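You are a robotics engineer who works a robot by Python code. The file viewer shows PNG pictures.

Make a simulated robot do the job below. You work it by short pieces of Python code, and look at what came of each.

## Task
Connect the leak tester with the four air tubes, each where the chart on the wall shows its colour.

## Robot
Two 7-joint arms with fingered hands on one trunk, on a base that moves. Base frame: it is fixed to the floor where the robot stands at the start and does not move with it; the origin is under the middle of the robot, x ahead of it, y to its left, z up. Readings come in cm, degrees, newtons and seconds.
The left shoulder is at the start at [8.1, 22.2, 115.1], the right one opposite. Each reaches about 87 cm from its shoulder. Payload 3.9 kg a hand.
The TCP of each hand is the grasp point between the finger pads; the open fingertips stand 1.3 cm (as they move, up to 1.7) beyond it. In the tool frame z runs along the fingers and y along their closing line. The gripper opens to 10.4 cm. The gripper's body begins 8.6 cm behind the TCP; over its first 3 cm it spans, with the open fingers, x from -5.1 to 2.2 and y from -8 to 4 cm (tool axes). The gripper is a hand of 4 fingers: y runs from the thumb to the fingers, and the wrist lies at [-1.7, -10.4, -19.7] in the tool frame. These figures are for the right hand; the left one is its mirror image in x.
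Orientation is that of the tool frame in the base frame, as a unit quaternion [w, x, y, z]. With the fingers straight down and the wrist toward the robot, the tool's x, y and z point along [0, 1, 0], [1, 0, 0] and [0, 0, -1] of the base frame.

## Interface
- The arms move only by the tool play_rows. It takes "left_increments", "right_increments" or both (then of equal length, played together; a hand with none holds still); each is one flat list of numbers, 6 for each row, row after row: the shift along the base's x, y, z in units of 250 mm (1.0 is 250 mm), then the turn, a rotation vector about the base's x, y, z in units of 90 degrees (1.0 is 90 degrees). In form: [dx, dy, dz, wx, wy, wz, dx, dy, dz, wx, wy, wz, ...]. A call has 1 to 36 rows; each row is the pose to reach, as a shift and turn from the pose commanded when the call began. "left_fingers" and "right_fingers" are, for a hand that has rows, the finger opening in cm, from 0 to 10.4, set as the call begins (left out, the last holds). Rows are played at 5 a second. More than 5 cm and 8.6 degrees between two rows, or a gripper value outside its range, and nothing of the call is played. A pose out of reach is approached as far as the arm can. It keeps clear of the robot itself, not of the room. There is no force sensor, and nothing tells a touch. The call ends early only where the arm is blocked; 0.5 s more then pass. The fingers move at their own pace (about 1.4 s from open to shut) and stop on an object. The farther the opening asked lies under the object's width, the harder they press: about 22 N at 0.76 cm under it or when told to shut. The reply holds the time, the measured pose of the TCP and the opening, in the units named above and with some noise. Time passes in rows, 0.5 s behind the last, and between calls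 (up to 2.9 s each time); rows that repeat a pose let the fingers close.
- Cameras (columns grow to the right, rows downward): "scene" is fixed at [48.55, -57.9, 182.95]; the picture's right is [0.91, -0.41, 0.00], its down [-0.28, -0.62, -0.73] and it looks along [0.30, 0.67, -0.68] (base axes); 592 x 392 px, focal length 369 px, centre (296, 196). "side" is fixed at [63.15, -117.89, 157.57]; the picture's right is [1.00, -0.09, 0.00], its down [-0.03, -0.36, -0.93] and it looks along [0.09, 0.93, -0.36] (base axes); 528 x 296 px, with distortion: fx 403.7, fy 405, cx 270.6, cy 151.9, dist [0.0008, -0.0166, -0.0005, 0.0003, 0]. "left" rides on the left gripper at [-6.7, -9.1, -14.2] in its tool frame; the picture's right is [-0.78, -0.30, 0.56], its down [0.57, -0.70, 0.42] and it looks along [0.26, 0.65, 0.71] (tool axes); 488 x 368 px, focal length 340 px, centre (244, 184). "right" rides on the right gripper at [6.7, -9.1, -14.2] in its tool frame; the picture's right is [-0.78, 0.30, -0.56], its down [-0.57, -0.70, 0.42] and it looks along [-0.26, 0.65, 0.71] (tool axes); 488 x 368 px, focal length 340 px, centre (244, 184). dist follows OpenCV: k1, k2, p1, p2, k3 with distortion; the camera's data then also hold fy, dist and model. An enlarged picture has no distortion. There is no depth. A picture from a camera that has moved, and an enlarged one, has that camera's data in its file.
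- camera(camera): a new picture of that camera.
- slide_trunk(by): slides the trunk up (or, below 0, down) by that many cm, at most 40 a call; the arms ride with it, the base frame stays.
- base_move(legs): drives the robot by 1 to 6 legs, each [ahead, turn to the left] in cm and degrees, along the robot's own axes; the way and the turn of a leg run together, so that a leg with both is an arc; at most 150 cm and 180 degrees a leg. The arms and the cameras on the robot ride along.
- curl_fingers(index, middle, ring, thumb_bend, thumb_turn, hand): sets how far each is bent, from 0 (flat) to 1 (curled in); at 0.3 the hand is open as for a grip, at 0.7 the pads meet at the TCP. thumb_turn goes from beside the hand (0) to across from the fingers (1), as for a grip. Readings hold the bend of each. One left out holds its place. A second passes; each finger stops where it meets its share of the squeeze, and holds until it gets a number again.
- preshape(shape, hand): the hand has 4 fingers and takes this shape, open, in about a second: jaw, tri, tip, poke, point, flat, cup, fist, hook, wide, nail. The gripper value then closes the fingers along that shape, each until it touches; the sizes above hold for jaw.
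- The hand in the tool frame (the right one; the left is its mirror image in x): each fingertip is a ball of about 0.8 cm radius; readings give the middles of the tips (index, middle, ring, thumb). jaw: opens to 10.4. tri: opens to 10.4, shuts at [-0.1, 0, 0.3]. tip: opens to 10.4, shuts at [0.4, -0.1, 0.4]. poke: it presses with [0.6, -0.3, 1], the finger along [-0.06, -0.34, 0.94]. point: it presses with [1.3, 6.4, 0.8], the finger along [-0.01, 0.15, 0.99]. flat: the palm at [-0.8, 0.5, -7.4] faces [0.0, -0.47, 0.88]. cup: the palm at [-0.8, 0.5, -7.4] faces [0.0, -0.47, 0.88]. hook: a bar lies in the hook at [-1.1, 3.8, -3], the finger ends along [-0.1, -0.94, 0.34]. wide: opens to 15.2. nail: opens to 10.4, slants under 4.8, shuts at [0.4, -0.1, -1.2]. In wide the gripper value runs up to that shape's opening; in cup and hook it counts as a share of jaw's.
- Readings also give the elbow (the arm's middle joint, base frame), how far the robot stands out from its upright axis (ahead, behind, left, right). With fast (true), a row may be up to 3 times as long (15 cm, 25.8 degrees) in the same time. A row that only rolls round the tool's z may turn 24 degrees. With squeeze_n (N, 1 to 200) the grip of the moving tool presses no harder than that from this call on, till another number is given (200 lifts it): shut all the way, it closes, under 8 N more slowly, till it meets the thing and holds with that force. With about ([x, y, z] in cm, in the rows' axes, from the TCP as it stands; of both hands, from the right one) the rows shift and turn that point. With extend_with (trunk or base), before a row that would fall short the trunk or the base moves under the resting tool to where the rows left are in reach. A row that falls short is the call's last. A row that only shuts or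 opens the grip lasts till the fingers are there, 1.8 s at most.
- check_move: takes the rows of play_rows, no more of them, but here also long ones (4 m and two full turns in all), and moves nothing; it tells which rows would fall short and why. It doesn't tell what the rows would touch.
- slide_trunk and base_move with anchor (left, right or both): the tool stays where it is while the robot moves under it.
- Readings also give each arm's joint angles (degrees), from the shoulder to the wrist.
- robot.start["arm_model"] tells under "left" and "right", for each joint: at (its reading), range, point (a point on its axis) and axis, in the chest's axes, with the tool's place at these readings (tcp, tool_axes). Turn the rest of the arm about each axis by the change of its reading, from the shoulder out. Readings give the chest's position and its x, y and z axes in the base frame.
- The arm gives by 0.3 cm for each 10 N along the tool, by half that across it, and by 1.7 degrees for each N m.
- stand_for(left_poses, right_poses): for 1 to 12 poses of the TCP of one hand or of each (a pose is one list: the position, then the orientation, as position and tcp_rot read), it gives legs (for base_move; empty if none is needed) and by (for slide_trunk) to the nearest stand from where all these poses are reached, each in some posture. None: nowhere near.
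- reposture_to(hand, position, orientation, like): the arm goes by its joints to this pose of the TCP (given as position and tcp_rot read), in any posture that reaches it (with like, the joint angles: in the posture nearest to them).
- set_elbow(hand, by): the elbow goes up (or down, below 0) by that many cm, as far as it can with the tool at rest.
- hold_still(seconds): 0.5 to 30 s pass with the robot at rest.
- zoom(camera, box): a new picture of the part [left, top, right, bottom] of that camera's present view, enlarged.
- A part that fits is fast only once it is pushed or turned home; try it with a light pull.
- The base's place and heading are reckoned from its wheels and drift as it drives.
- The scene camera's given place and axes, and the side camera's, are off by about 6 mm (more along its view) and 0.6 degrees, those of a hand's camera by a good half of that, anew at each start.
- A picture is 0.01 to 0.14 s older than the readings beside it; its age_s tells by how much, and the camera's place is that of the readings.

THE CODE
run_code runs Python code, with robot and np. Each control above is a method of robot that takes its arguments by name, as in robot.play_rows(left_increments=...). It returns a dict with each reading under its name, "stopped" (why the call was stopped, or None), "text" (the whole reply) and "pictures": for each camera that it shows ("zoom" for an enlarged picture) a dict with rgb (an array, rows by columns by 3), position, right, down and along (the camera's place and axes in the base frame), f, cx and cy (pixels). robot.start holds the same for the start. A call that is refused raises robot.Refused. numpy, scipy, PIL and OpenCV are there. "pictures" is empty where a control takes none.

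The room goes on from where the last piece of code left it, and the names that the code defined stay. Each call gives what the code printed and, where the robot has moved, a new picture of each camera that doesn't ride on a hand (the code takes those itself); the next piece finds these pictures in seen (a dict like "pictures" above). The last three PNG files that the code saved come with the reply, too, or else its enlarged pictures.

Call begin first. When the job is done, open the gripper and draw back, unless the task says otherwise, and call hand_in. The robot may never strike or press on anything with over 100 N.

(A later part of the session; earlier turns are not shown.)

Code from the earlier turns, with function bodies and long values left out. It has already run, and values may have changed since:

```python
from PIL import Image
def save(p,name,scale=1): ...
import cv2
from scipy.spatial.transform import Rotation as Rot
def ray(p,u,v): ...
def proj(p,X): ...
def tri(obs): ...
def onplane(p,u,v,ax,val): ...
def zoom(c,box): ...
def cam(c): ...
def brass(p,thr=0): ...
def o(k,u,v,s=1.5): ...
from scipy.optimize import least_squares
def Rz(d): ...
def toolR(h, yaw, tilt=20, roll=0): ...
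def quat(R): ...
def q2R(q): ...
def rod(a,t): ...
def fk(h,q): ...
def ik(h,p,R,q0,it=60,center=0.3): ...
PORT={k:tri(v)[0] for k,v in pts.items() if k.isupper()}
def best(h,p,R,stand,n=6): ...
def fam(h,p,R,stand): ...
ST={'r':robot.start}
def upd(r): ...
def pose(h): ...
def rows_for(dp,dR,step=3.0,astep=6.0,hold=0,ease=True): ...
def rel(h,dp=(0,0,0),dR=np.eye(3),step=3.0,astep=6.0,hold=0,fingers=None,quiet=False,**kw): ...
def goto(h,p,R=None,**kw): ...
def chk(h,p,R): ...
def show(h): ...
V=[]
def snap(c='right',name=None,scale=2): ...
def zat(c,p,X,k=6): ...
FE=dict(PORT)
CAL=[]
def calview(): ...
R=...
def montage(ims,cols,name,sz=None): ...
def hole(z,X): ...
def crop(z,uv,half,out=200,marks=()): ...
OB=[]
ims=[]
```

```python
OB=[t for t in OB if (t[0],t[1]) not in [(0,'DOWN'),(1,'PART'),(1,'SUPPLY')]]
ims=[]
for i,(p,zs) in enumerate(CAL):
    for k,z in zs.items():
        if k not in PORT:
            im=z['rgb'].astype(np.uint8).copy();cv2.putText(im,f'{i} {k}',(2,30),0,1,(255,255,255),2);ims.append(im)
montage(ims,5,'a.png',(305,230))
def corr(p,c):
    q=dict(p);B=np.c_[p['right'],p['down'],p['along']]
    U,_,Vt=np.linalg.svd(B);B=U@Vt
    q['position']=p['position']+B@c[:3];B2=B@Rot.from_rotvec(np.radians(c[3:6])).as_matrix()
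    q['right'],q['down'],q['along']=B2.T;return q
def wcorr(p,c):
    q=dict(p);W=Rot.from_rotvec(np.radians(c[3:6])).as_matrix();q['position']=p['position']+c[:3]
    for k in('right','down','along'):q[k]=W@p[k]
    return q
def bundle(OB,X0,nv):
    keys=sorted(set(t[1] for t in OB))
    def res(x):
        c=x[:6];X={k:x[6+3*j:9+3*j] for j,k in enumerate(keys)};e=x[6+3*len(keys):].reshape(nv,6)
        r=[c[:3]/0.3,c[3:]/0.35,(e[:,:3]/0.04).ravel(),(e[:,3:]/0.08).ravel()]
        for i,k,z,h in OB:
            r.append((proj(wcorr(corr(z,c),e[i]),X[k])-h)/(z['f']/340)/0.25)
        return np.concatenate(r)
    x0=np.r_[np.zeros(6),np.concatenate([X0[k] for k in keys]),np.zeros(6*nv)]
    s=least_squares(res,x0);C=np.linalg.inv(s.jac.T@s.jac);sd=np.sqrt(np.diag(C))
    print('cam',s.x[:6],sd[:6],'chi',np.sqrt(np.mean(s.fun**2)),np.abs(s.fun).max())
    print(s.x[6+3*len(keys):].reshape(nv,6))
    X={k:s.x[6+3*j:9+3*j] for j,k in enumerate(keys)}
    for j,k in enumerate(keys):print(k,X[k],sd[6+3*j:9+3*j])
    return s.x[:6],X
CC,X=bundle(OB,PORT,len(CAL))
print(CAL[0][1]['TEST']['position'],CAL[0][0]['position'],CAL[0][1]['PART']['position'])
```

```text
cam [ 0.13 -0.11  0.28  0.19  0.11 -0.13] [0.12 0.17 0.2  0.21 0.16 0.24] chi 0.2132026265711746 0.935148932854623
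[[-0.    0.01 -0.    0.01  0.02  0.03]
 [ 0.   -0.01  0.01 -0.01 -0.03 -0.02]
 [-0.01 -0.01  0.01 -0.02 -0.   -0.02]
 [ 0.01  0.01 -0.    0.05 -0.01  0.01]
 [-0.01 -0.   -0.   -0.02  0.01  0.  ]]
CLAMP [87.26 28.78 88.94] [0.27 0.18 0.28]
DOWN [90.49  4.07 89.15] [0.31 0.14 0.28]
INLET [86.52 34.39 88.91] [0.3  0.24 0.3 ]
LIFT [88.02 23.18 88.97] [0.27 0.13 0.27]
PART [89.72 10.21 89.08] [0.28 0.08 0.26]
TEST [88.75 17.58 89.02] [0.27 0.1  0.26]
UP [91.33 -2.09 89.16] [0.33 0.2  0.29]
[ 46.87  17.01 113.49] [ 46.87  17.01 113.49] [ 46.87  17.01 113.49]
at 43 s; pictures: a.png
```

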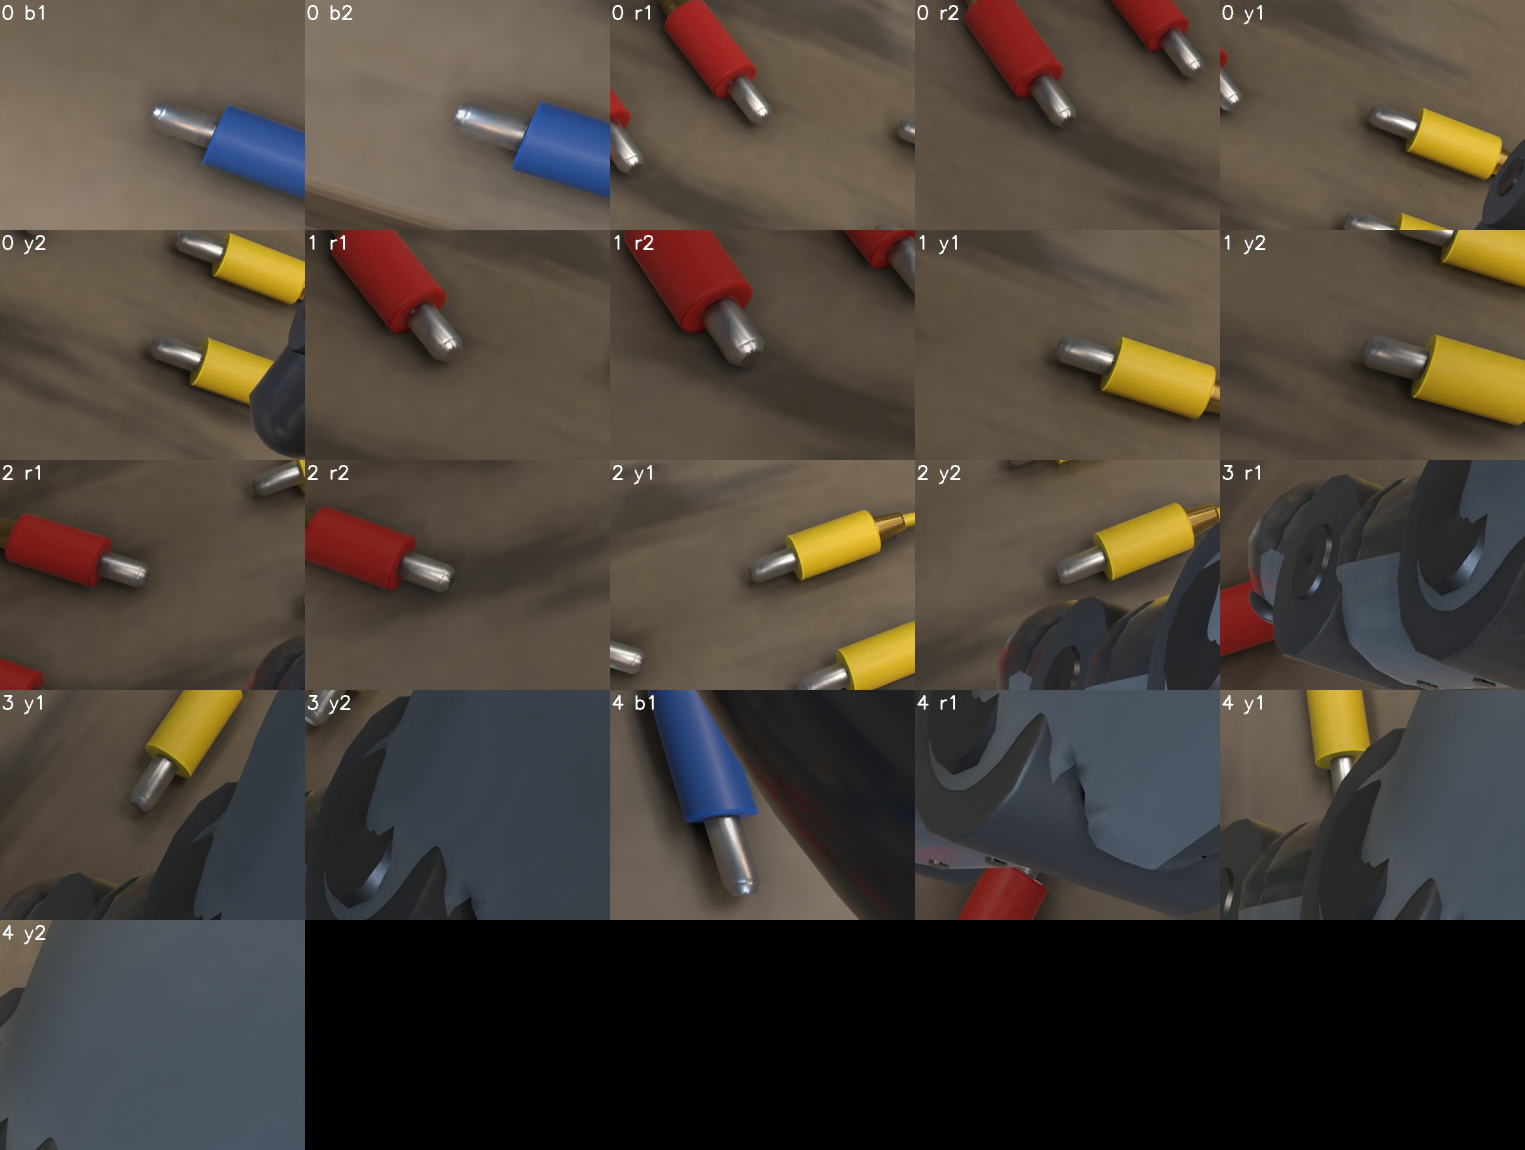

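```python
from scipy.spatial import ConvexHull
def cmask(im,col):
    im=cv2.GaussianBlur(im.astype(np.uint8),(3,3),0);hsv=cv2.cvtColor(im,cv2.COLOR_RGB2HSV);H,S,Vv=[hsv[...,i].astype(int) for i in range(3)]
    if col=='b': m=(H>100)&(H<122)&(S>112)&(Vv>45)
    if col=='r': m=((H<7)|(H>170))&(S>140)&(Vv>40)
    if col=='y': m=(H>20)&(H<33)&(S>135)&(Vv>95)
    if col=='g': m=(H>45)&(H<78)&(S>85)&(Vv>35)
    return m.astype(np.uint8)
def outline(z,col,X,rad=2.2,n=150):
    m=cmask(z['rgb'],col);sc=z['f']/((X-z['position'])@z['along'])
    k=max(3,int(0.5*sc))|1
    m=cv2.morphologyEx(m,cv2.MORPH_CLOSE,np.ones((3,3),np.uint8))
    core=cv2.morphologyEx(m,cv2.MORPH_OPEN,cv2.getStructuringElement(cv2.MORPH_ELLIPSE,(k,k)))
    nn,l,st,c=cv2.connectedComponentsWithStats(core);uv=proj(z,X)
    cand=[i for i in range(1,nn) if np.linalg.norm(c[i]-uv)<rad*sc]
    if not cand: return None
    i=min(cand,key=lambda i:np.linalg.norm(c[i]-uv))
    mm=(cv2.dilate((l==i).astype(np.uint8),np.ones((k//3*2+1,)*2,np.uint8))&m)
    mm=cv2.resize(cv2.GaussianBlur(mm.astype(np.float32),(0,0),0.8),None,fx=3,fy=3,interpolation=cv2.INTER_LINEAR)>0.45
    cs=max(cv2.findContours(mm.astype(np.uint8),cv2.RETR_EXTERNAL,cv2.CHAIN_APPROX_NONE)[0],key=len)[:,0,:]
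    cs=(cs+0.5)/3;H,W=m.shape
    cs=cs[(cs[:,0]>2)&(cs[:,0]<W-2)&(cs[:,1]>2)&(cs[:,1]<H-2)]
    # drop points next to the (dark / grey-blue) hand
    return cs[::max(1,len(cs)//n)]
TH=np.linspace(0,2*np.pi,36,endpoint=False)
def projN(p,X):
    d=X-p['position'];z=d@p['along'];return np.c_[p['cx']+p['f']*(d@p['right'])/z,p['cy']+p['f']*(d@p['down'])/z]
def dirv(yaw,pit): return np.array([np.cos(np.radians(yaw))*np.cos(np.radians(pit)),np.sin(np.radians(yaw))*np.cos(np.radians(pit)),np.sin(np.radians(pit))])
def cyl(c,d,r,a,b):
    u=np.cross(d,[0.01,0.02,1]);u/=np.linalg.norm(u);v=np.cross(d,u);ring=r*(np.cos(TH)[:,None]*u+np.sin(TH)[:,None]*v)
    return np.r_[c+a*d+ring,c+b*d+ring]
def sdist(z,P3,pts):
    h=ConvexHull(projN(z,P3));return (pts@h.equations[:,:2].T+h.equations[:,2]).max(1)
PL={'b1':[58.5,18.3,84.6,92,0],'b2':[54.5,17.8,84.6,92,0],'r1':[71.6,22.6,84.6,240,0],'r2':[68.1,24.7,84.6,240,0],'y1':[72.8,13.8,84.6,99,0],'y2':[68.9,13,84.6,99,0]}
PO=[]
for i,(p,zs) in enumerate(CAL):
    for k,z in zs.items():
        if k in PL and (i,k) not in [(3,'r1'),(3,'y2'),(4,'y2'),(4,'r1')]:
            cs=outline(z,k[0],np.array(PL[k][:3]),n=60)
            if cs is not None: PO.append((i,k,z,cs))
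print([(t[0],t[1],len(t[3])) for t in PO])
pk=sorted(PL);keys=sorted(set(t[1] for t in OB));nv=len(CAL)
def unpack(x):
    c=x[:6];r,L=x[6:8];X={k:x[8+3*j:11+3*j] for j,k in enumerate(keys)};o_=8+3*len(keys)
    Pp={k:x[o_+5*j:o_+5*j+5] for j,k in enumerate(pk)};e=x[o_+5*len(pk):].reshape(nv,6);return c,r,L,X,Pp,e
def res(x):
    c,r,L,X,Pp,e=unpack(x)
    R_=[c[:3]/0.3,c[3:]/0.35,(e[:,:3]/0.02).ravel(),(e[:,3:]/0.04).ravel()]
    for i,k,z,h in OB: R_.append((proj(wcorr(corr(z,c),e[i]),X[k])-h)/(z['f']/340)/0.12)
    for i,k,z,cs in PO:
        d=sdist(wcorr(corr(z,c),e[i]),cyl(Pp[k][:3],dirv(*Pp[k][3:]),r,-L/2,L/2),cs)/1.5
        R_.append(0.4*np.sign(d)*np.sqrt(np.log1p(d*d)))
    zz=np.array([Pp[k][2] for k in pk]);R_.append((zz-zz.mean())/0.02);R_.append(np.array([Pp[k][4] for k in pk])/1.0)
    for grp in (['INLET','CLAMP','LIFT','TEST'],['PART','DOWN','UP']):
        zz=np.array([X[k][2] for k in grp]);R_.append((zz-zz.mean())/0.015)
    return np.concatenate(R_)
x0=np.r_[CC,0.75,2.8,np.concatenate([X[k] for k in keys]),np.concatenate([PL[k] for k in pk]),np.zeros(6*nv)]
s=least_squares(res,x0,max_nfev=60);c,r_,L_,X,Pp,e=unpack(s.x);sd=np.sqrt(np.diag(np.linalg.inv(s.jac.T@s.jac)))
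print(c,sd[:6],r_,L_,np.sqrt(np.mean(s.fun**2)));print(X);print(Pp);print(e)
def drawplug(z,c,d,r,L,stem=1.5,rs=0.35):
    im=z['rgb'].astype(np.uint8).copy()
    for P3,col in ((cyl(c,d,r,-L/2,L/2),(0,255,0)),(cyl(c,d,rs,L/2,L/2+stem),(255,0,255))):
        q=projN(z,P3);h=ConvexHull(q);cv2.polylines(im,[((q[h.vertices]-0.5)*16).astype(np.int32)],True,col,1,cv2.LINE_AA,4)
    return im
montage([drawplug(wcorr(corr(z,c),e[i]),Pp[k][:3],dirv(*Pp[k][3:]),r_,L_) for i,k,z,cs in PO],4,'a.png',(366,276))
```

```text
[(0, 'b1', 63), (0, 'b2', 62), (0, 'r1', 61), (0, 'r2', 62), (0, 'y1', 61), (0, 'y2', 62), (1, 'r1', 63), (1, 'r2', 61), (1, 'y1', 62), (1, 'y2', 61), (2, 'r1', 61), (2, 'r2', 61), (2, 'y1', 63), (2, 'y2', 63), (3, 'y1', 62), (4, 'b1', 61), (4, 'y1', 64)]
[ 0.19 -0.02  0.51  0.28  0.04 -0.01] [0.06 0.07 0.1  0.1  0.08 0.12] 0.6917775826499376 2.449738054909418 0.4543832306005028
{'CLAMP': array([87.07, 28.62, 89.06]), 'DOWN': array([90.4 ,  4.07, 89.11]), 'INLET': array([86.31, 34.17, 89.06]), 'LIFT': array([87.84, 23.08, 89.06]), 'PART': array([89.57, 10.21, 89.11]), 'TEST': array([88.6 , 17.52, 89.07]), 'UP': array([91.24, -2.07, 89.11])}
{'b1': array([58.24, 18.25, 84.8 , 97.25,  0.12]), 'b2': array([ 55.3 ,  17.84,  84.79, 999.19,   0.1 ]), 'r1': array([ 71.61,  22.36,  84.79, 241.93,  -0.03]), 'r2': array([ 68.08,  24.32,  84.79, 240.59,  -0.2 ]), 'y1': array([ 73.24,  13.9 ,  84.8 , 102.14,  -0.28]), 'y2': array([ 69.34,  13.07,  84.8 , 102.06,  -0.32])}
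[[ 0.01  0.02  0.    0.03 -0.01  0.04]
 [ 0.   -0.01  0.    0.   -0.   -0.02]
 [-0.02 -0.01  0.01 -0.04  0.02 -0.02]
 [ 0.01  0.01 -0.    0.04 -0.01  0.  ]
 [ 0.   -0.01 -0.01 -0.02  0.01  0.01]]
at 43 s; pictures: a.png
```

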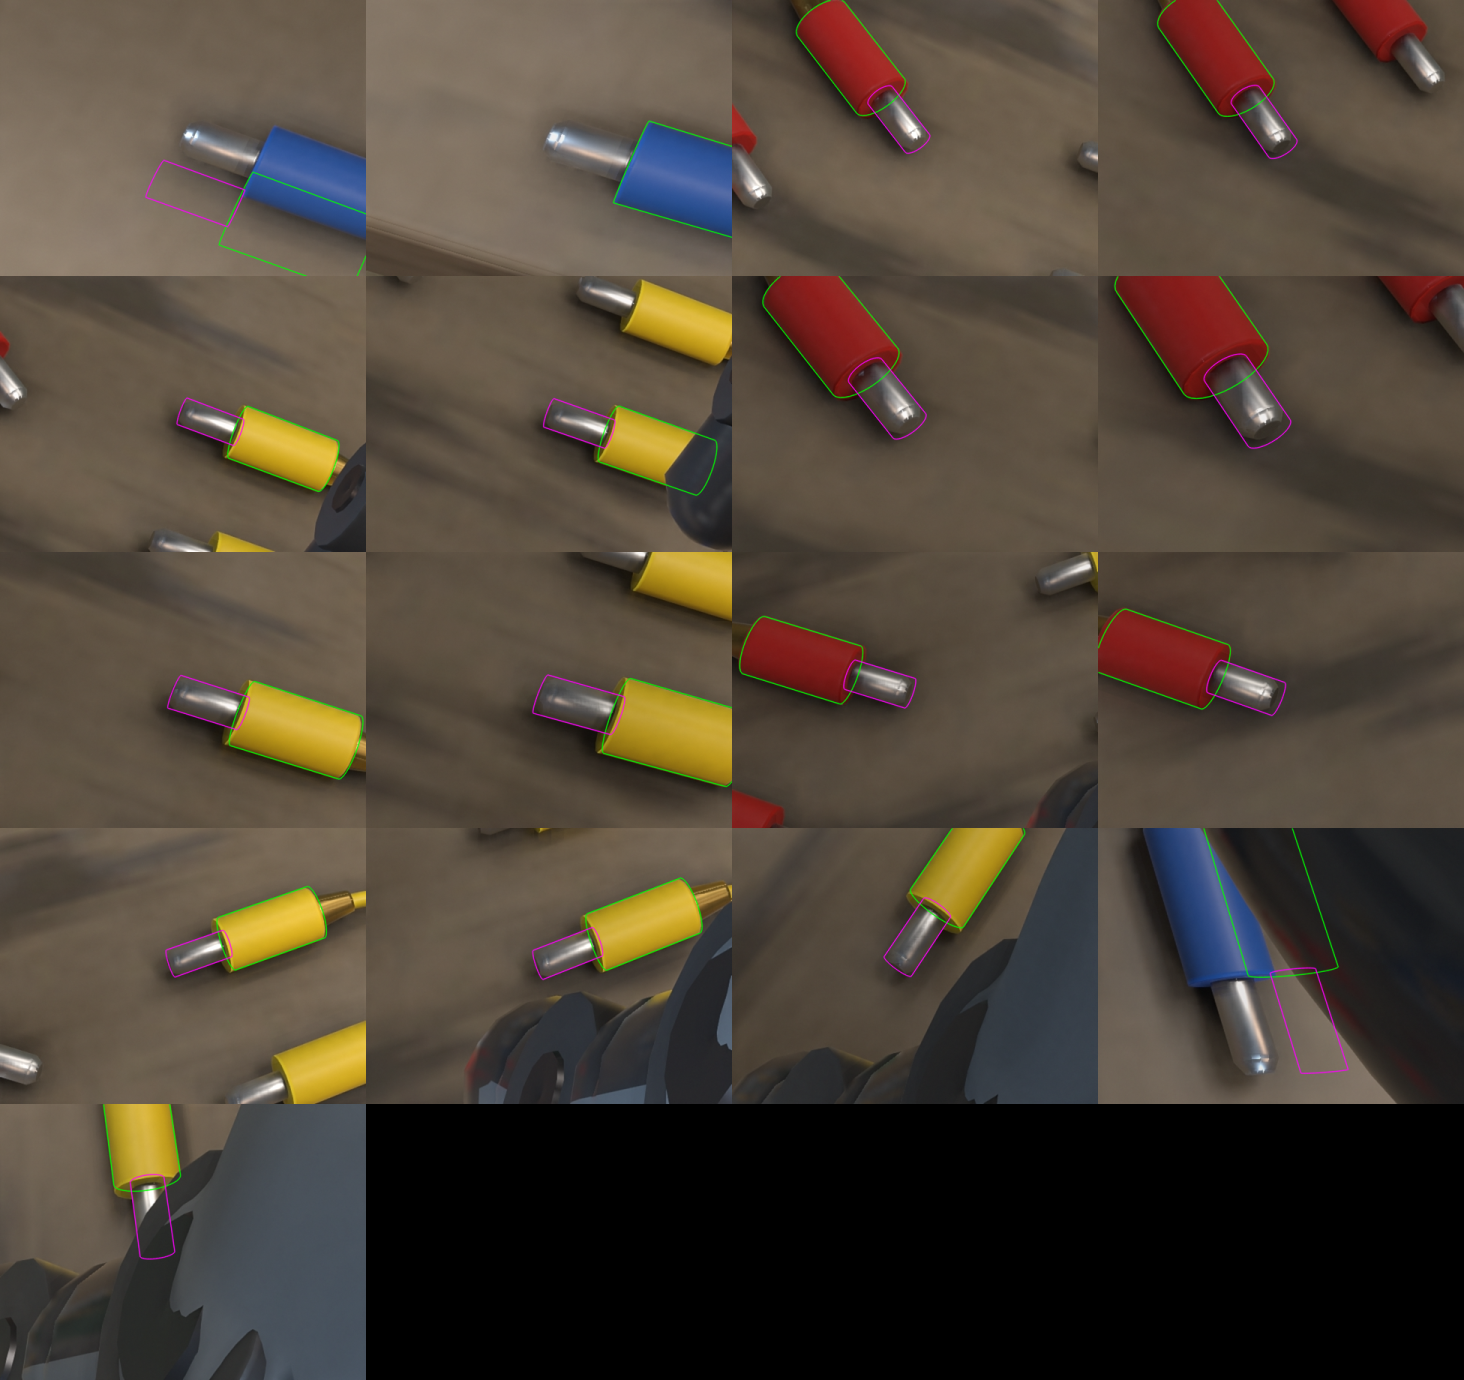

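```python
def cmask(im,col):
    im=cv2.GaussianBlur(im.astype(np.uint8),(3,3),0);hsv=cv2.cvtColor(im,cv2.COLOR_RGB2HSV);H,S,Vv=[hsv[...,i].astype(int) for i in range(3)]
    if col=='b': m=(H>100)&(H<122)&(S>112)&(Vv>40)
    if col=='r': m=((H<7)|(H>170))&(S>140)&(Vv>35)
    if col=='y': m=(H>20)&(H<33)&(S>140)&(Vv>60)
    if col=='g': m=(H>45)&(H<78)&(S>85)&(Vv>30)
    return m.astype(np.uint8)
PL={k:Pp[k].copy() for k in Pp};PL['b1']=np.array([59.25,18.4,84.8,99,0]);PL['b2']=np.array([55.3,17.84,84.8,99,0])
PO=[]
for i,(p,zs) in enumerate(CAL):
    for k,z in zs.items():
        if k in PL and (i,k) not in [(3,'r1'),(3,'y2'),(4,'y2'),(4,'r1')]:
            cs=outline(z,k[0],np.array(PL[k][:3]),n=60)
            if cs is not None: PO.append((i,k,z,cs))
x0=np.r_[c,0.7,2.5,np.concatenate([X[k] for k in keys]),np.concatenate([PL[k] for k in pk]),np.zeros(6*nv)]
s=least_squares(res,x0,max_nfev=60);c,r_,L_,X,Pp,e=unpack(s.x);sd=np.sqrt(np.diag(np.linalg.inv(s.jac.T@s.jac)))
print(c,sd[:6],r_,L_,np.sqrt(np.mean(s.fun**2)));print(X);print(Pp)
CC=c.copy();PORT.update({k:v.copy() for k,v in X.items()})
for a,b in (('TEST','INLET'),('UP','PART')):
    d=PORT[b]-PORT[a];print(np.degrees(np.arctan2(-d[0],d[1])),np.linalg.norm(d))
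# move hand up and out of the way of the fixed cameras
goto('right',[62,10,104],toolR('right',85,20,0))
ims=[];FZ={}
for cn in ('scene','side'):
    p=cam(cn)
    for k in PORT:
        FZ[cn,k]=zat(cn,p,PORT[k]);ims.append(crop(FZ[cn,k],proj(FZ[cn,k],PORT[k]),50,180,[(proj(FZ[cn,k],PORT[k]),(255,0,0))]))
montage(ims,8,'a.png')
```

```text
[ 0.21  0.01  0.52  0.33  0.01 -0.01] [0.06 0.06 0.09 0.08 0.08 0.11] 0.68985003618272 2.544082554027466 0.39540457862011225
{'CLAMP': array([87.02, 28.61, 89.11]), 'DOWN': array([90.37,  4.09, 89.15]), 'INLET': array([86.26, 34.14, 89.11]), 'LIFT': array([87.8 , 23.07, 89.11]), 'PART': array([89.54, 10.22, 89.14]), 'TEST': array([88.55, 17.53, 89.12]), 'UP': array([91.22, -2.05, 89.15])}
{'b1': array([59.24, 18.34, 84.83, 98.41, -0.3 ]), 'b2': array([55.31, 17.78, 84.82, 99.2 , -0.1 ]), 'r1': array([ 71.59,  22.32,  84.82, 241.97,   0.03]), 'r2': array([ 68.08,  24.33,  84.82, 240.45,  -0.04]), 'y1': array([ 73.22,  13.96,  84.83, 102.28,  -0.  ]), 'y2': array([ 69.32,  13.12,  84.82, 102.32,  -0.24])}
7.872862778226195 16.77432805071997
7.777335690283148 12.376049137072833
right t 46.9 p [62.22, 10.28, 104.11] q [-0.117, 0.726, 0.665, 0.129] w 4.49 J [90.0, 98.1, -81.2, 114.6, -106.9, 63.8, -89.3] elb [41.38, -29.81, 125.63]
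at 47 s; pictures: scene, side, a.png
```

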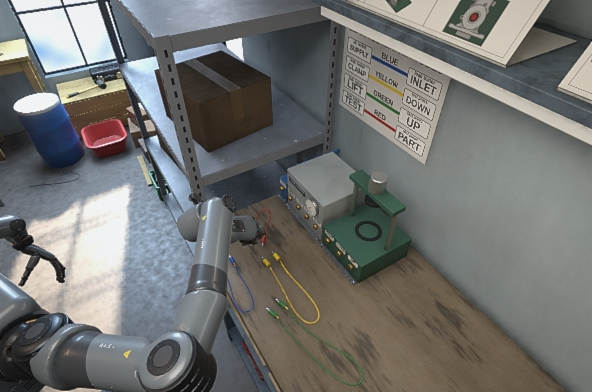

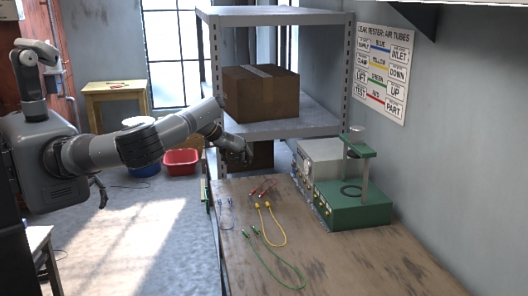

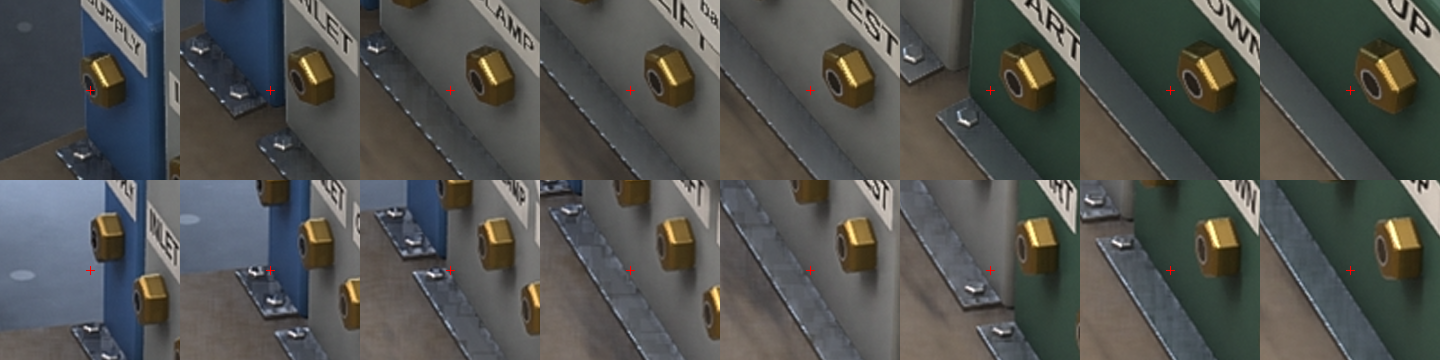

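```python
from scipy.ndimage import map_coordinates
YAW=7.85;DV=dirv(YAW,0);LV=dirv(YAW+90,0);UP=np.array([0,0,1.])
def hole2(z,X,search=1.6):
    im=z['rgb'].astype(np.float32);sc=z['f']/((X-z['position'])@z['along']);uv=proj(z,X)
    Bc=cv2.GaussianBlur(im[...,2],(0,0),0.6);Rc=cv2.GaussianBlur(im[...,0],(0,0),0.6)
    circ=lambda r:projN(z,X+r*(np.cos(TH)[:,None]*LV+np.sin(TH)[:,None]*UP))-uv
    din=np.r_[circ(0.15),circ(0.32)];ring=circ(0.43);out=circ(0.6)
    def samp(I,C,o): 
        q=C[:,None,:]+o[None]-0.5;return map_coordinates(I,[q[...,1],q[...,0]],order=1,mode='nearest')
    def score(C):
        bi=samp(Bc,C,din);return np.minimum(samp(Bc,C,ring),120).mean(1)-bi.mean(1)-bi.std(1)+0.7*(np.minimum(samp(Rc,C,out)-samp(Bc,C,out),50).mean(1)-np.abs(samp(Rc,C,din)-bi).mean(1))
    st=max(0.8,0.04*sc);g=np.arange(-search*sc,search*sc,st);C=uv+np.stack(np.meshgrid(g,g),-1).reshape(-1,2)
    b=C[np.argmax(score(C))];g=np.arange(-1.5*st,1.5*st,st/8);C=b+np.stack(np.meshgrid(g,g),-1).reshape(-1,2);s=score(C)
    return C[np.argmax(s)],s.max()
FO={'scene':[],'side':[]};ims=[]
for (cn,k),z in FZ.items():
    h,sc_=hole2(z,PORT[k]);FO[cn].append((k,z,h));ims.append(crop(z,h,30,180,[(h,(0,255,0))]))
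montage(ims,8,'a.png')
FP={'scene':[],'side':[]}
for cn in FP:
    p=cam(cn)
    for k in Pp:
        z=zat(cn,p,Pp[k][:3]);FP[cn].append((k,z))
FC={}
for cn in FO:
    f1=lambda c:np.concatenate([c[:3]/0.6,c[3:]/0.6]+[(proj(corr(z,c),PORT[k])-h)/0.5 for k,z,h in FO[cn] if k!='SUPPLY'])
    c1=least_squares(f1,np.zeros(6)).x
    cs=[(k,z,outline(corr(z,c1),k[0],Pp[k][:3],n=50)) for k,z in FP[cn]];cs=[t for t in cs if t[2] is not None]
    def f2(c):
        R_=[f1(c)]
        for k,z,q in cs:
            d=sdist(corr(z,c),cyl(Pp[k][:3],dirv(*Pp[k][3:]),0.7,-1.25,1.25),q)/1.5;R_.append(0.6*np.sign(d)*np.sqrt(np.log1p(d*d)))
        return np.concatenate(R_)
    FC[cn]=least_squares(f2,c1).x;print(cn,c1,FC[cn],f1(FC[cn]),[t[0] for t in cs])
ims=[]
for cn in FP:
    for k,z in FP[cn]:
        zz=corr(z,FC[cn]);zz['rgb']=drawplug(zz,Pp[k][:3],dirv(*Pp[k][3:]),0.7,2.5,1.4);ims.append(crop(zz,proj(zz,Pp[k][:3]),55,240))
montage(ims,6,'b.png')
z=corr(CAL[1][1]['SUPPLY'],CC);h,_=hole2(z,PORT['INLET']+LV*6.0-DV*0.0,2.0)
print(tri([(z,*h)]+[(corr(FO[cn][0][1],FC[cn]),*FO[cn][0][2]) for cn in FO]))
```

```text
scene [ 0.07  0.11 -0.27 -0.06 -0.42 -0.36] [-0.29  0.07 -0.49 -0.07 -0.28 -0.48] [-0.48  0.12 -0.82 -0.12 -0.46 -0.8   0.12 -0.14  0.06 -0.25  0.68 -0.04  0.58  0.4  -0.22  0.06 -0.36 -0.39 -0.49 -0.3 ] ['b1', 'r1', 'y1', 'y2']
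side [-0.11 -0.2   0.36 -0.41 -0.39 -0.29] [ 0.71 -0.2   0.94 -0.39 -0.64  0.19] [ 1.19 -0.33  1.56 -0.64 -1.06  0.32 -1.38 -0.52 -0.03  0.4   0.94  0.64  0.4   0.31 -0.21 -0.27  0.11 -0.25  0.05 -0.32] ['b1', 'b2', 'r1', 'r2', 'y1', 'y2']
(array([85.43, 40.32, 89.09]), array([0.03, 0.02, 0.04]))
at 47 s; pictures: a.png, b.png
```

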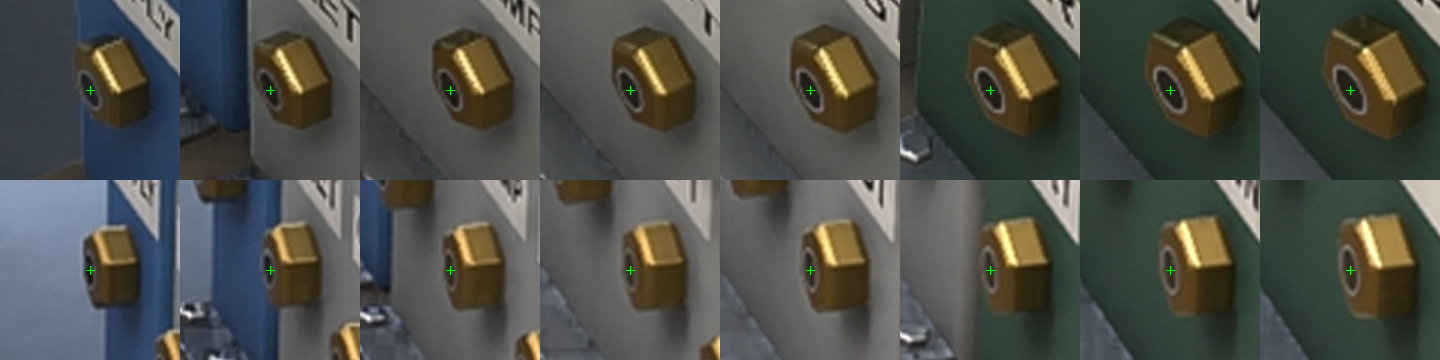

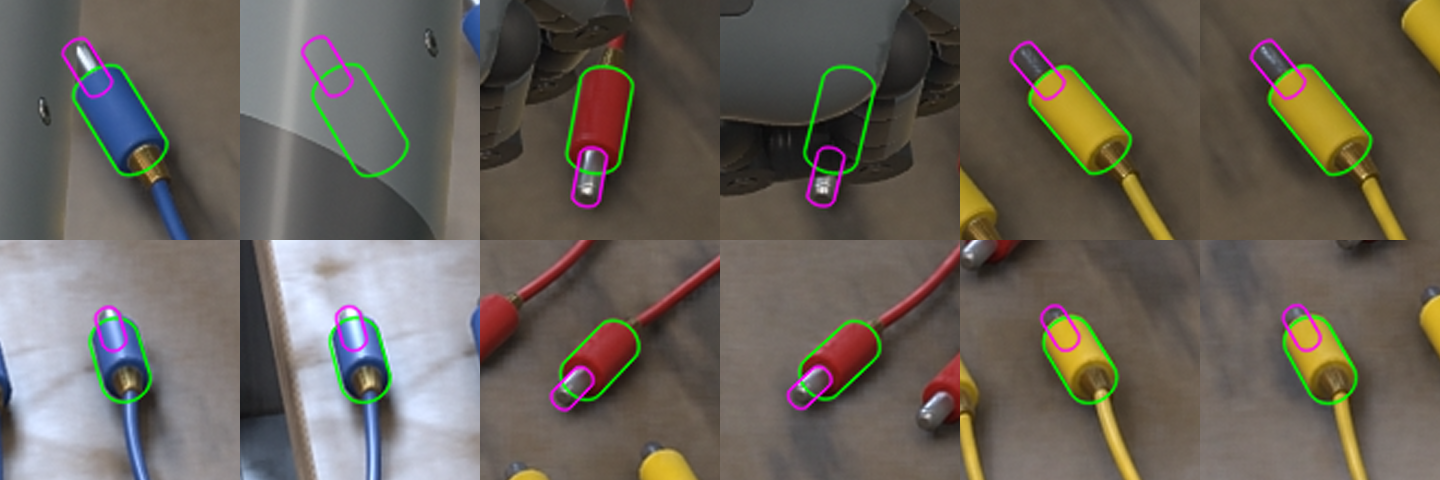

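```python
PORT['SUPPLY']=np.array([85.43,40.32,89.10])
G=np.array([0.41,-0.09,0.31]);SK=14.0
def pinchR(yaw,tilt=30,roll=0): return toolR('right',yaw,tilt,roll)@Rz(SK)
print(pinchR(0,30)@np.array([0.74,2.98,0.0]))
upd(robot.preshape(shape='tip',hand='right'))
R=pinchR(8,30,0)
chk('right',[72,12,98],R)
r=goto('right',[72,12,98],R,fingers=1.4,hold=3)
print(r['right_fingertips'])
def view(cn,X,k=6):
    p=cam(cn);z=zat(cn,p,X,k)
    return None if z is None else corr(z,FC[cn] if cn in FC else CC)
p,R=pose('right')
a=view('side',p+[-3,0,7],4);b=view('scene',p+[-3,0,7],4);save(a,'a.png',2);save(b,'b.png',2);snap(name='c.png',scale=1.5)
for nm,X_ in (('G',p+R@G),('G-0.7',p+R@G-0.7*UP),('front',p+R@G+2.05*DV)):print(nm,proj(a,X_)*2)
print(2*a['f']/((p-a['position'])@a['along']))
```

```text
[-0.   -3.07 -0.  ]
every row is in reach
right fingertips at the last pose, as now bent (base frame): [[72.8, 6.3, 97.5], [68.7, 12.0, 101.4], [66.7, 12.5, 101.2], [72.4, 17.8, 98.5]]
right t 52.3 p [71.92, 11.82, 97.88] q [-0.049, 0.964, -0.049, 0.255] w 1.11 J [86.3, 55.1, -81.4, 67.4, -115.3, 106.6, -13.9] elb [49.05, -10.78, 120.36]
[[0.87, 1.41, 0.47], [-1.05, -0.35, -4.65], [-2.95, -0.72, -5.4], [-0.07, -1.63, 0.35]]
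G [630.03 424.11]
G-0.7 [630.22 438.55]
front [675.5  419.56]
22.751623721562677
at 52 s; pictures: scene, side, a.png, b.png, c.png
```

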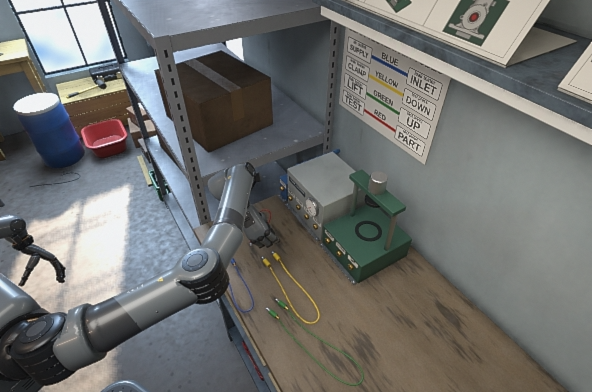

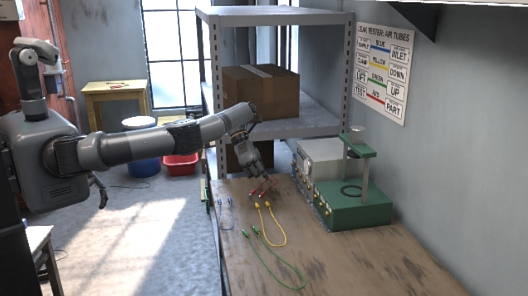

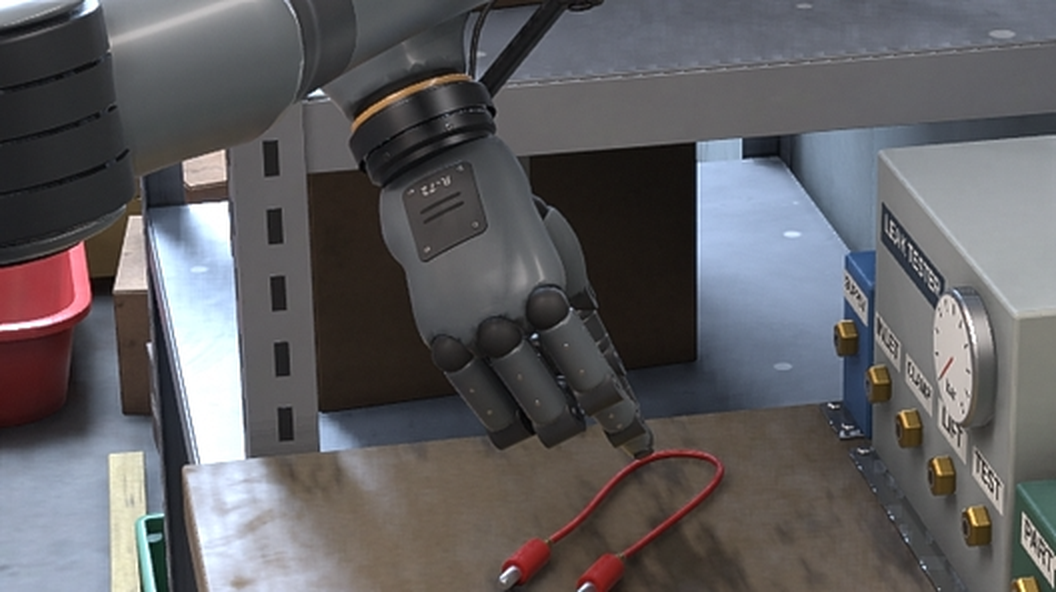

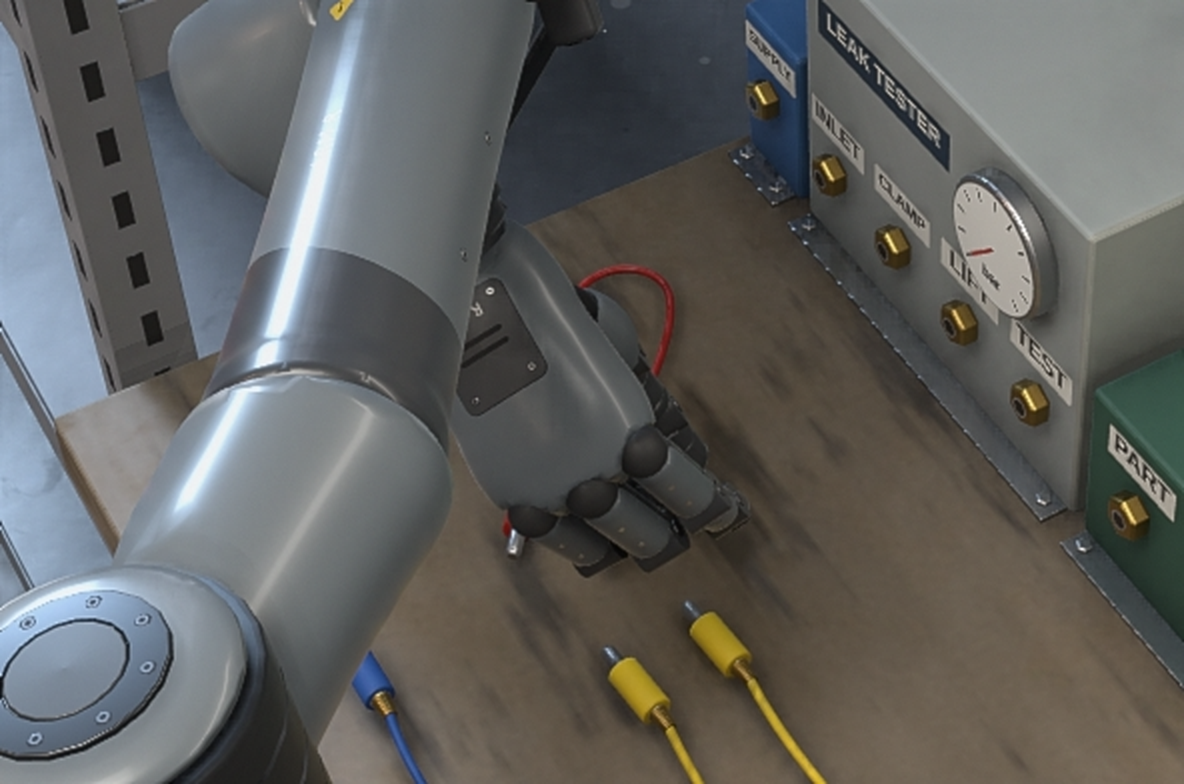

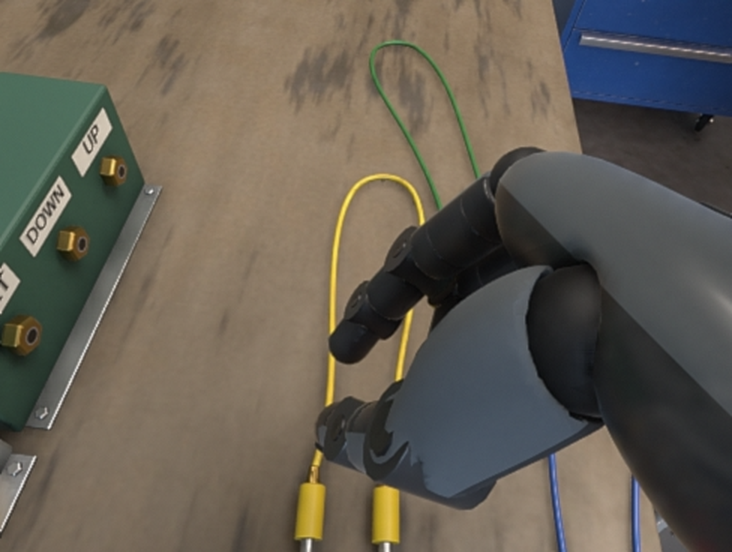

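```python
ZP=84.82
def gmove(X,R,**kw):
    # put the pinch point G at X
    return goto('right',np.array(X)-R@G,R,**kw)
def gpos():
    p,R=pose('right');return p+R@G
def settle(X,R,n=2,tol=0.06):
    for i in range(n):
        p,R0=pose('right');e=np.array(X)-gpos();a=np.degrees(Rot.from_matrix(R@R0.T).magnitude())
        if np.linalg.norm(e)<tol and a<0.5:break
        gmove(X,R,quiet=True,hold=1)
    print('G err',np.array(X)-gpos())
def fitplug(views,col,x0,flat=True,ax=None):
    x0=np.array(x0,float);cs=[(z,outline(z,col,x0[:3],n=120)) for z in views];cs=[t for t in cs if t[1] is not None]
    def f(x,s):
        R_=[]
        for z,q in cs:
            sc=z['f']/((x[:3]-z['position'])@z['along'])
            d=sdist(z,cyl(x[:3],dirv(*x[3:]),0.7,-1.25,1.25),q)/max(s*sc,1.2 if s<0.1 else 0)
            R_.append(np.sign(d)*np.sqrt(np.log1p(d*d)))
        if flat:R_.append([(x[2]-ZP)/0.005,x[4]/0.1])
        return np.concatenate(R_)
    x=x0
    for s in (0.5,0.15,0.03): x=least_squares(f,x,args=(s,),x_scale=[1,1,1,20,20]).x
    return x
def showfit(views,x,name,half=3.2):
    ims=[]
    for z in views:
        zz=dict(z);sc=z['f']/((x[:3]-z['position'])@z['along']);out=440;s=out/(2*half*sc);uv=proj(z,x[:3]+0.7*dirv(*x[3:]))
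        zz['rgb']=crop(z,uv,half*sc,out);zz['f']=z['f']*s;zz['cx']=(z['cx']-uv[0])*s+out/2;zz['cy']=(z['cy']-uv[1])*s+out/2
        ims.append(drawplug(zz,x[:3],dirv(*x[3:]),0.7,2.5,1.4))
    montage(ims,min(3,len(ims)),name)
x=Pp['b1'].copy();R=pinchR(x[3],28)
chk('right',x[:3]+[0,0,5],R)
gmove(x[:3]+[0,0,12],R,fingers=2.7);gmove(x[:3]+[0,0,4],R,hold=1)
vs=[view('right',x[:3],3)]
x=fitplug(vs,'b',x);print(x);showfit(vs,x,'a.png');snap(name='b.png',scale=1.5)
```

```text
every row is in reach
right fingertips at the last pose, as now bent (base frame): [[60.7, 19.2, 89.6], [59.2, 15.3, 93.4], [58.6, 13.3, 93.3], [57.7, 18.6, 89.8]]
right t 55.9 p [59.45, 17.87, 97.04] q [-0.201, 0.718, 0.653, 0.133] w 2.33 J [80.7, 85.1, -79.6, 111.4, -113.2, 56.6, -75.1] elb [45.56, -24.92, 122.78]
right t 57.1 p [59.27, 17.61, 89.04] q [-0.203, 0.719, 0.651, 0.133] w 2.33 J [75.6, 80.2, -85.1, 109.9, -124.3, 50.7, -66.5] elb [46.55, -23.36, 120.45]
[59.12 18.28 84.82 97.49 -0.01]
at 57 s; pictures: scene, side, a.png, b.png
```

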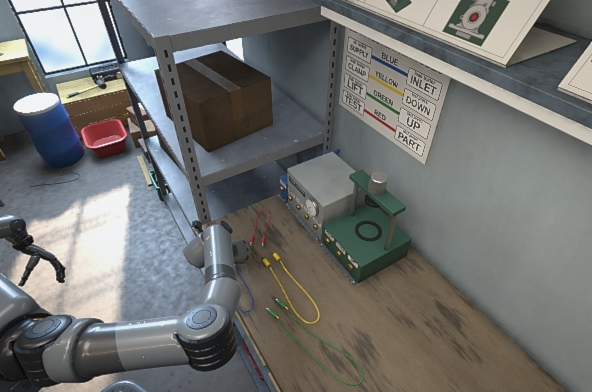

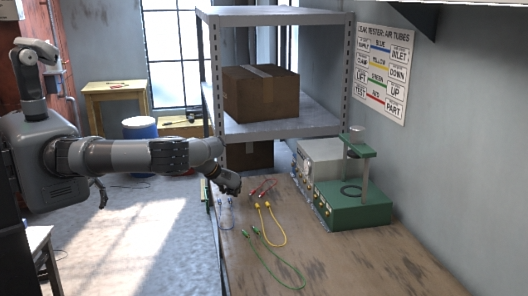

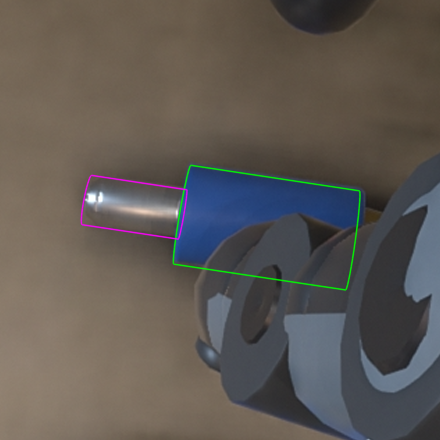

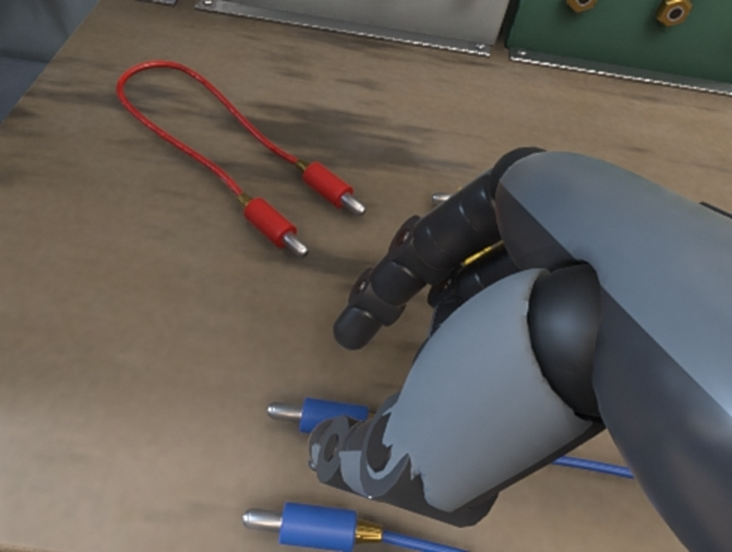

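```python
x=np.array([59.17,18.31,ZP,98,0]);R=pinchR(x[3],28);Xg=x[:3]-0.05*dirv(x[3],0)+[0,0,0.16]
gmove(Xg+[0,0,1.5],R,fingers=3.05,step=1.5);settle(Xg+[0,0,1.5],R)
rel('right',Xg-gpos(),step=0.6,hold=1);print(gpos(),ST['r']['right_fingertips'])
v1=view('right',x[:3],3)
r=rel('right',fingers=0,hold=6,squeeze_n=20);print(gpos(),r['right_fingertips'],r['right_bend'])
v2=view('right',x[:3],3);montage([v1['rgb'],v2['rgb']],2,'a.png')
```

```text
right t 57.9 p [59.09, 17.91, 86.43] q [-0.197, 0.722, 0.65, 0.135] w 2.65 J [73.5, 77.4, -85.6, 109.0, -128.9, 50.8, -62.8] elb [47.21, -22.45, 119.17]
G err [-0.02 -0.14  0.24]
right t 60.1 p [59.17, 17.79, 85.21] q [-0.199, 0.72, 0.651, 0.138] w 2.74 J [72.2, 76.5, -85.8, 108.3, -130.9, 49.9, -61.8] elb [47.28, -22.5, 118.91]
[59.11 18.3  85.13] [[0.92, 2.19, 0.5], [-1.05, -0.35, -4.65], [-2.95, -0.72, -5.4], [-0.03, -2.37, 0.3]]
right t 63.0 p [59.13, 17.79, 85.19] q [-0.199, 0.72, 0.651, 0.137] w 0.83 J [72.2, 76.6, -85.8, 108.2, -130.6, 49.8, -61.9] elb [47.37, -22.74, 118.89]
[59.07 18.3  85.11] [[0.75, 0.87, 0.48], [-1.12, -0.31, -5.14], [-3.07, -0.59, -5.98], [-0.11, -1.28, 0.23]] [0.69, 0.97, 0.99, 0.66, 1.0]
at 63 s; pictures: scene, side, a.png
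```

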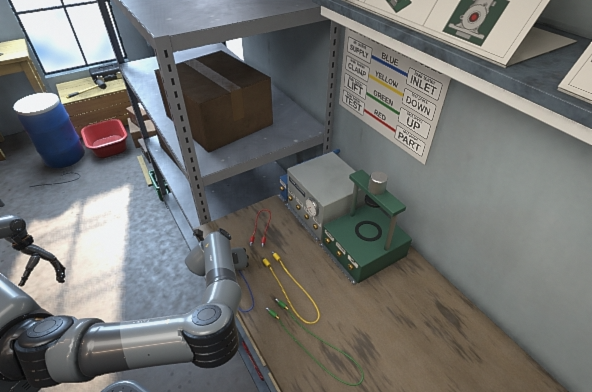

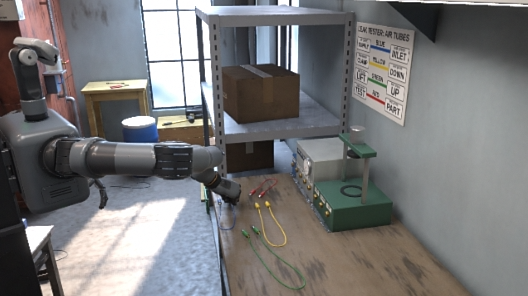

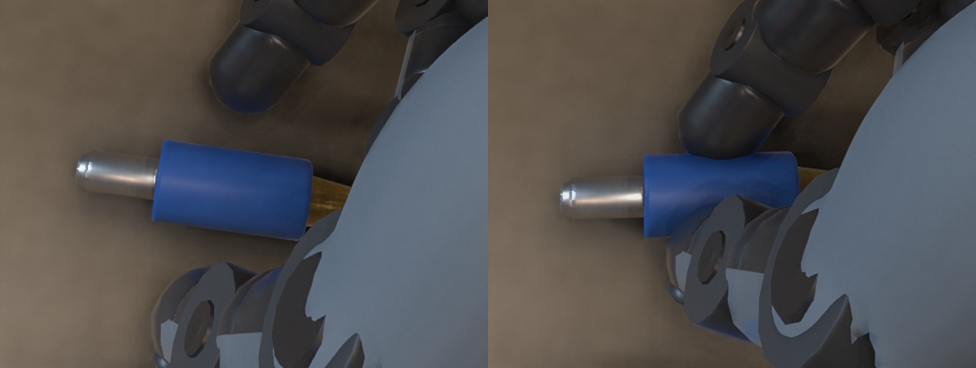

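```python
def drawtips(z):
    p,R=pose('right');im=z['rgb'].astype(np.uint8).copy()
    for t in np.array(ST['r']['right_fingertips'])[[0,3]]:
        X_=p+R@t;uv=proj(z,X_);cv2.circle(im,(int(uv[0]),int(uv[1])),int(0.8*z['f']/((X_-z['position'])@z['along'])),(255,255,0),1,cv2.LINE_AA)
    return im
i1=drawtips(v2)
r=rel('right',[0,0,4],step=0.8,hold=2);print(r['right_fingertips'])
v3=view('right',gpos(),3);a=view('side',gpos());b=view('scene',gpos())
montage([i1,drawtips(v3),drawtips(a),drawtips(b)],2,'a.png')
```

```text
right t 64.6 p [59.33, 17.6, 89.14] q [-0.198, 0.721, 0.65, 0.136] w 0.77 J [75.0, 80.1, -84.0, 110.3, -124.9, 52.1, -66.0] elb [46.68, -23.37, 120.22]
[[0.75, 0.87, 0.48], [-1.1, -0.21, -5.69], [-2.96, -0.42, -6.35], [0.0, -1.29, 0.16]]
at 65 s; pictures: scene, side, a.png
```

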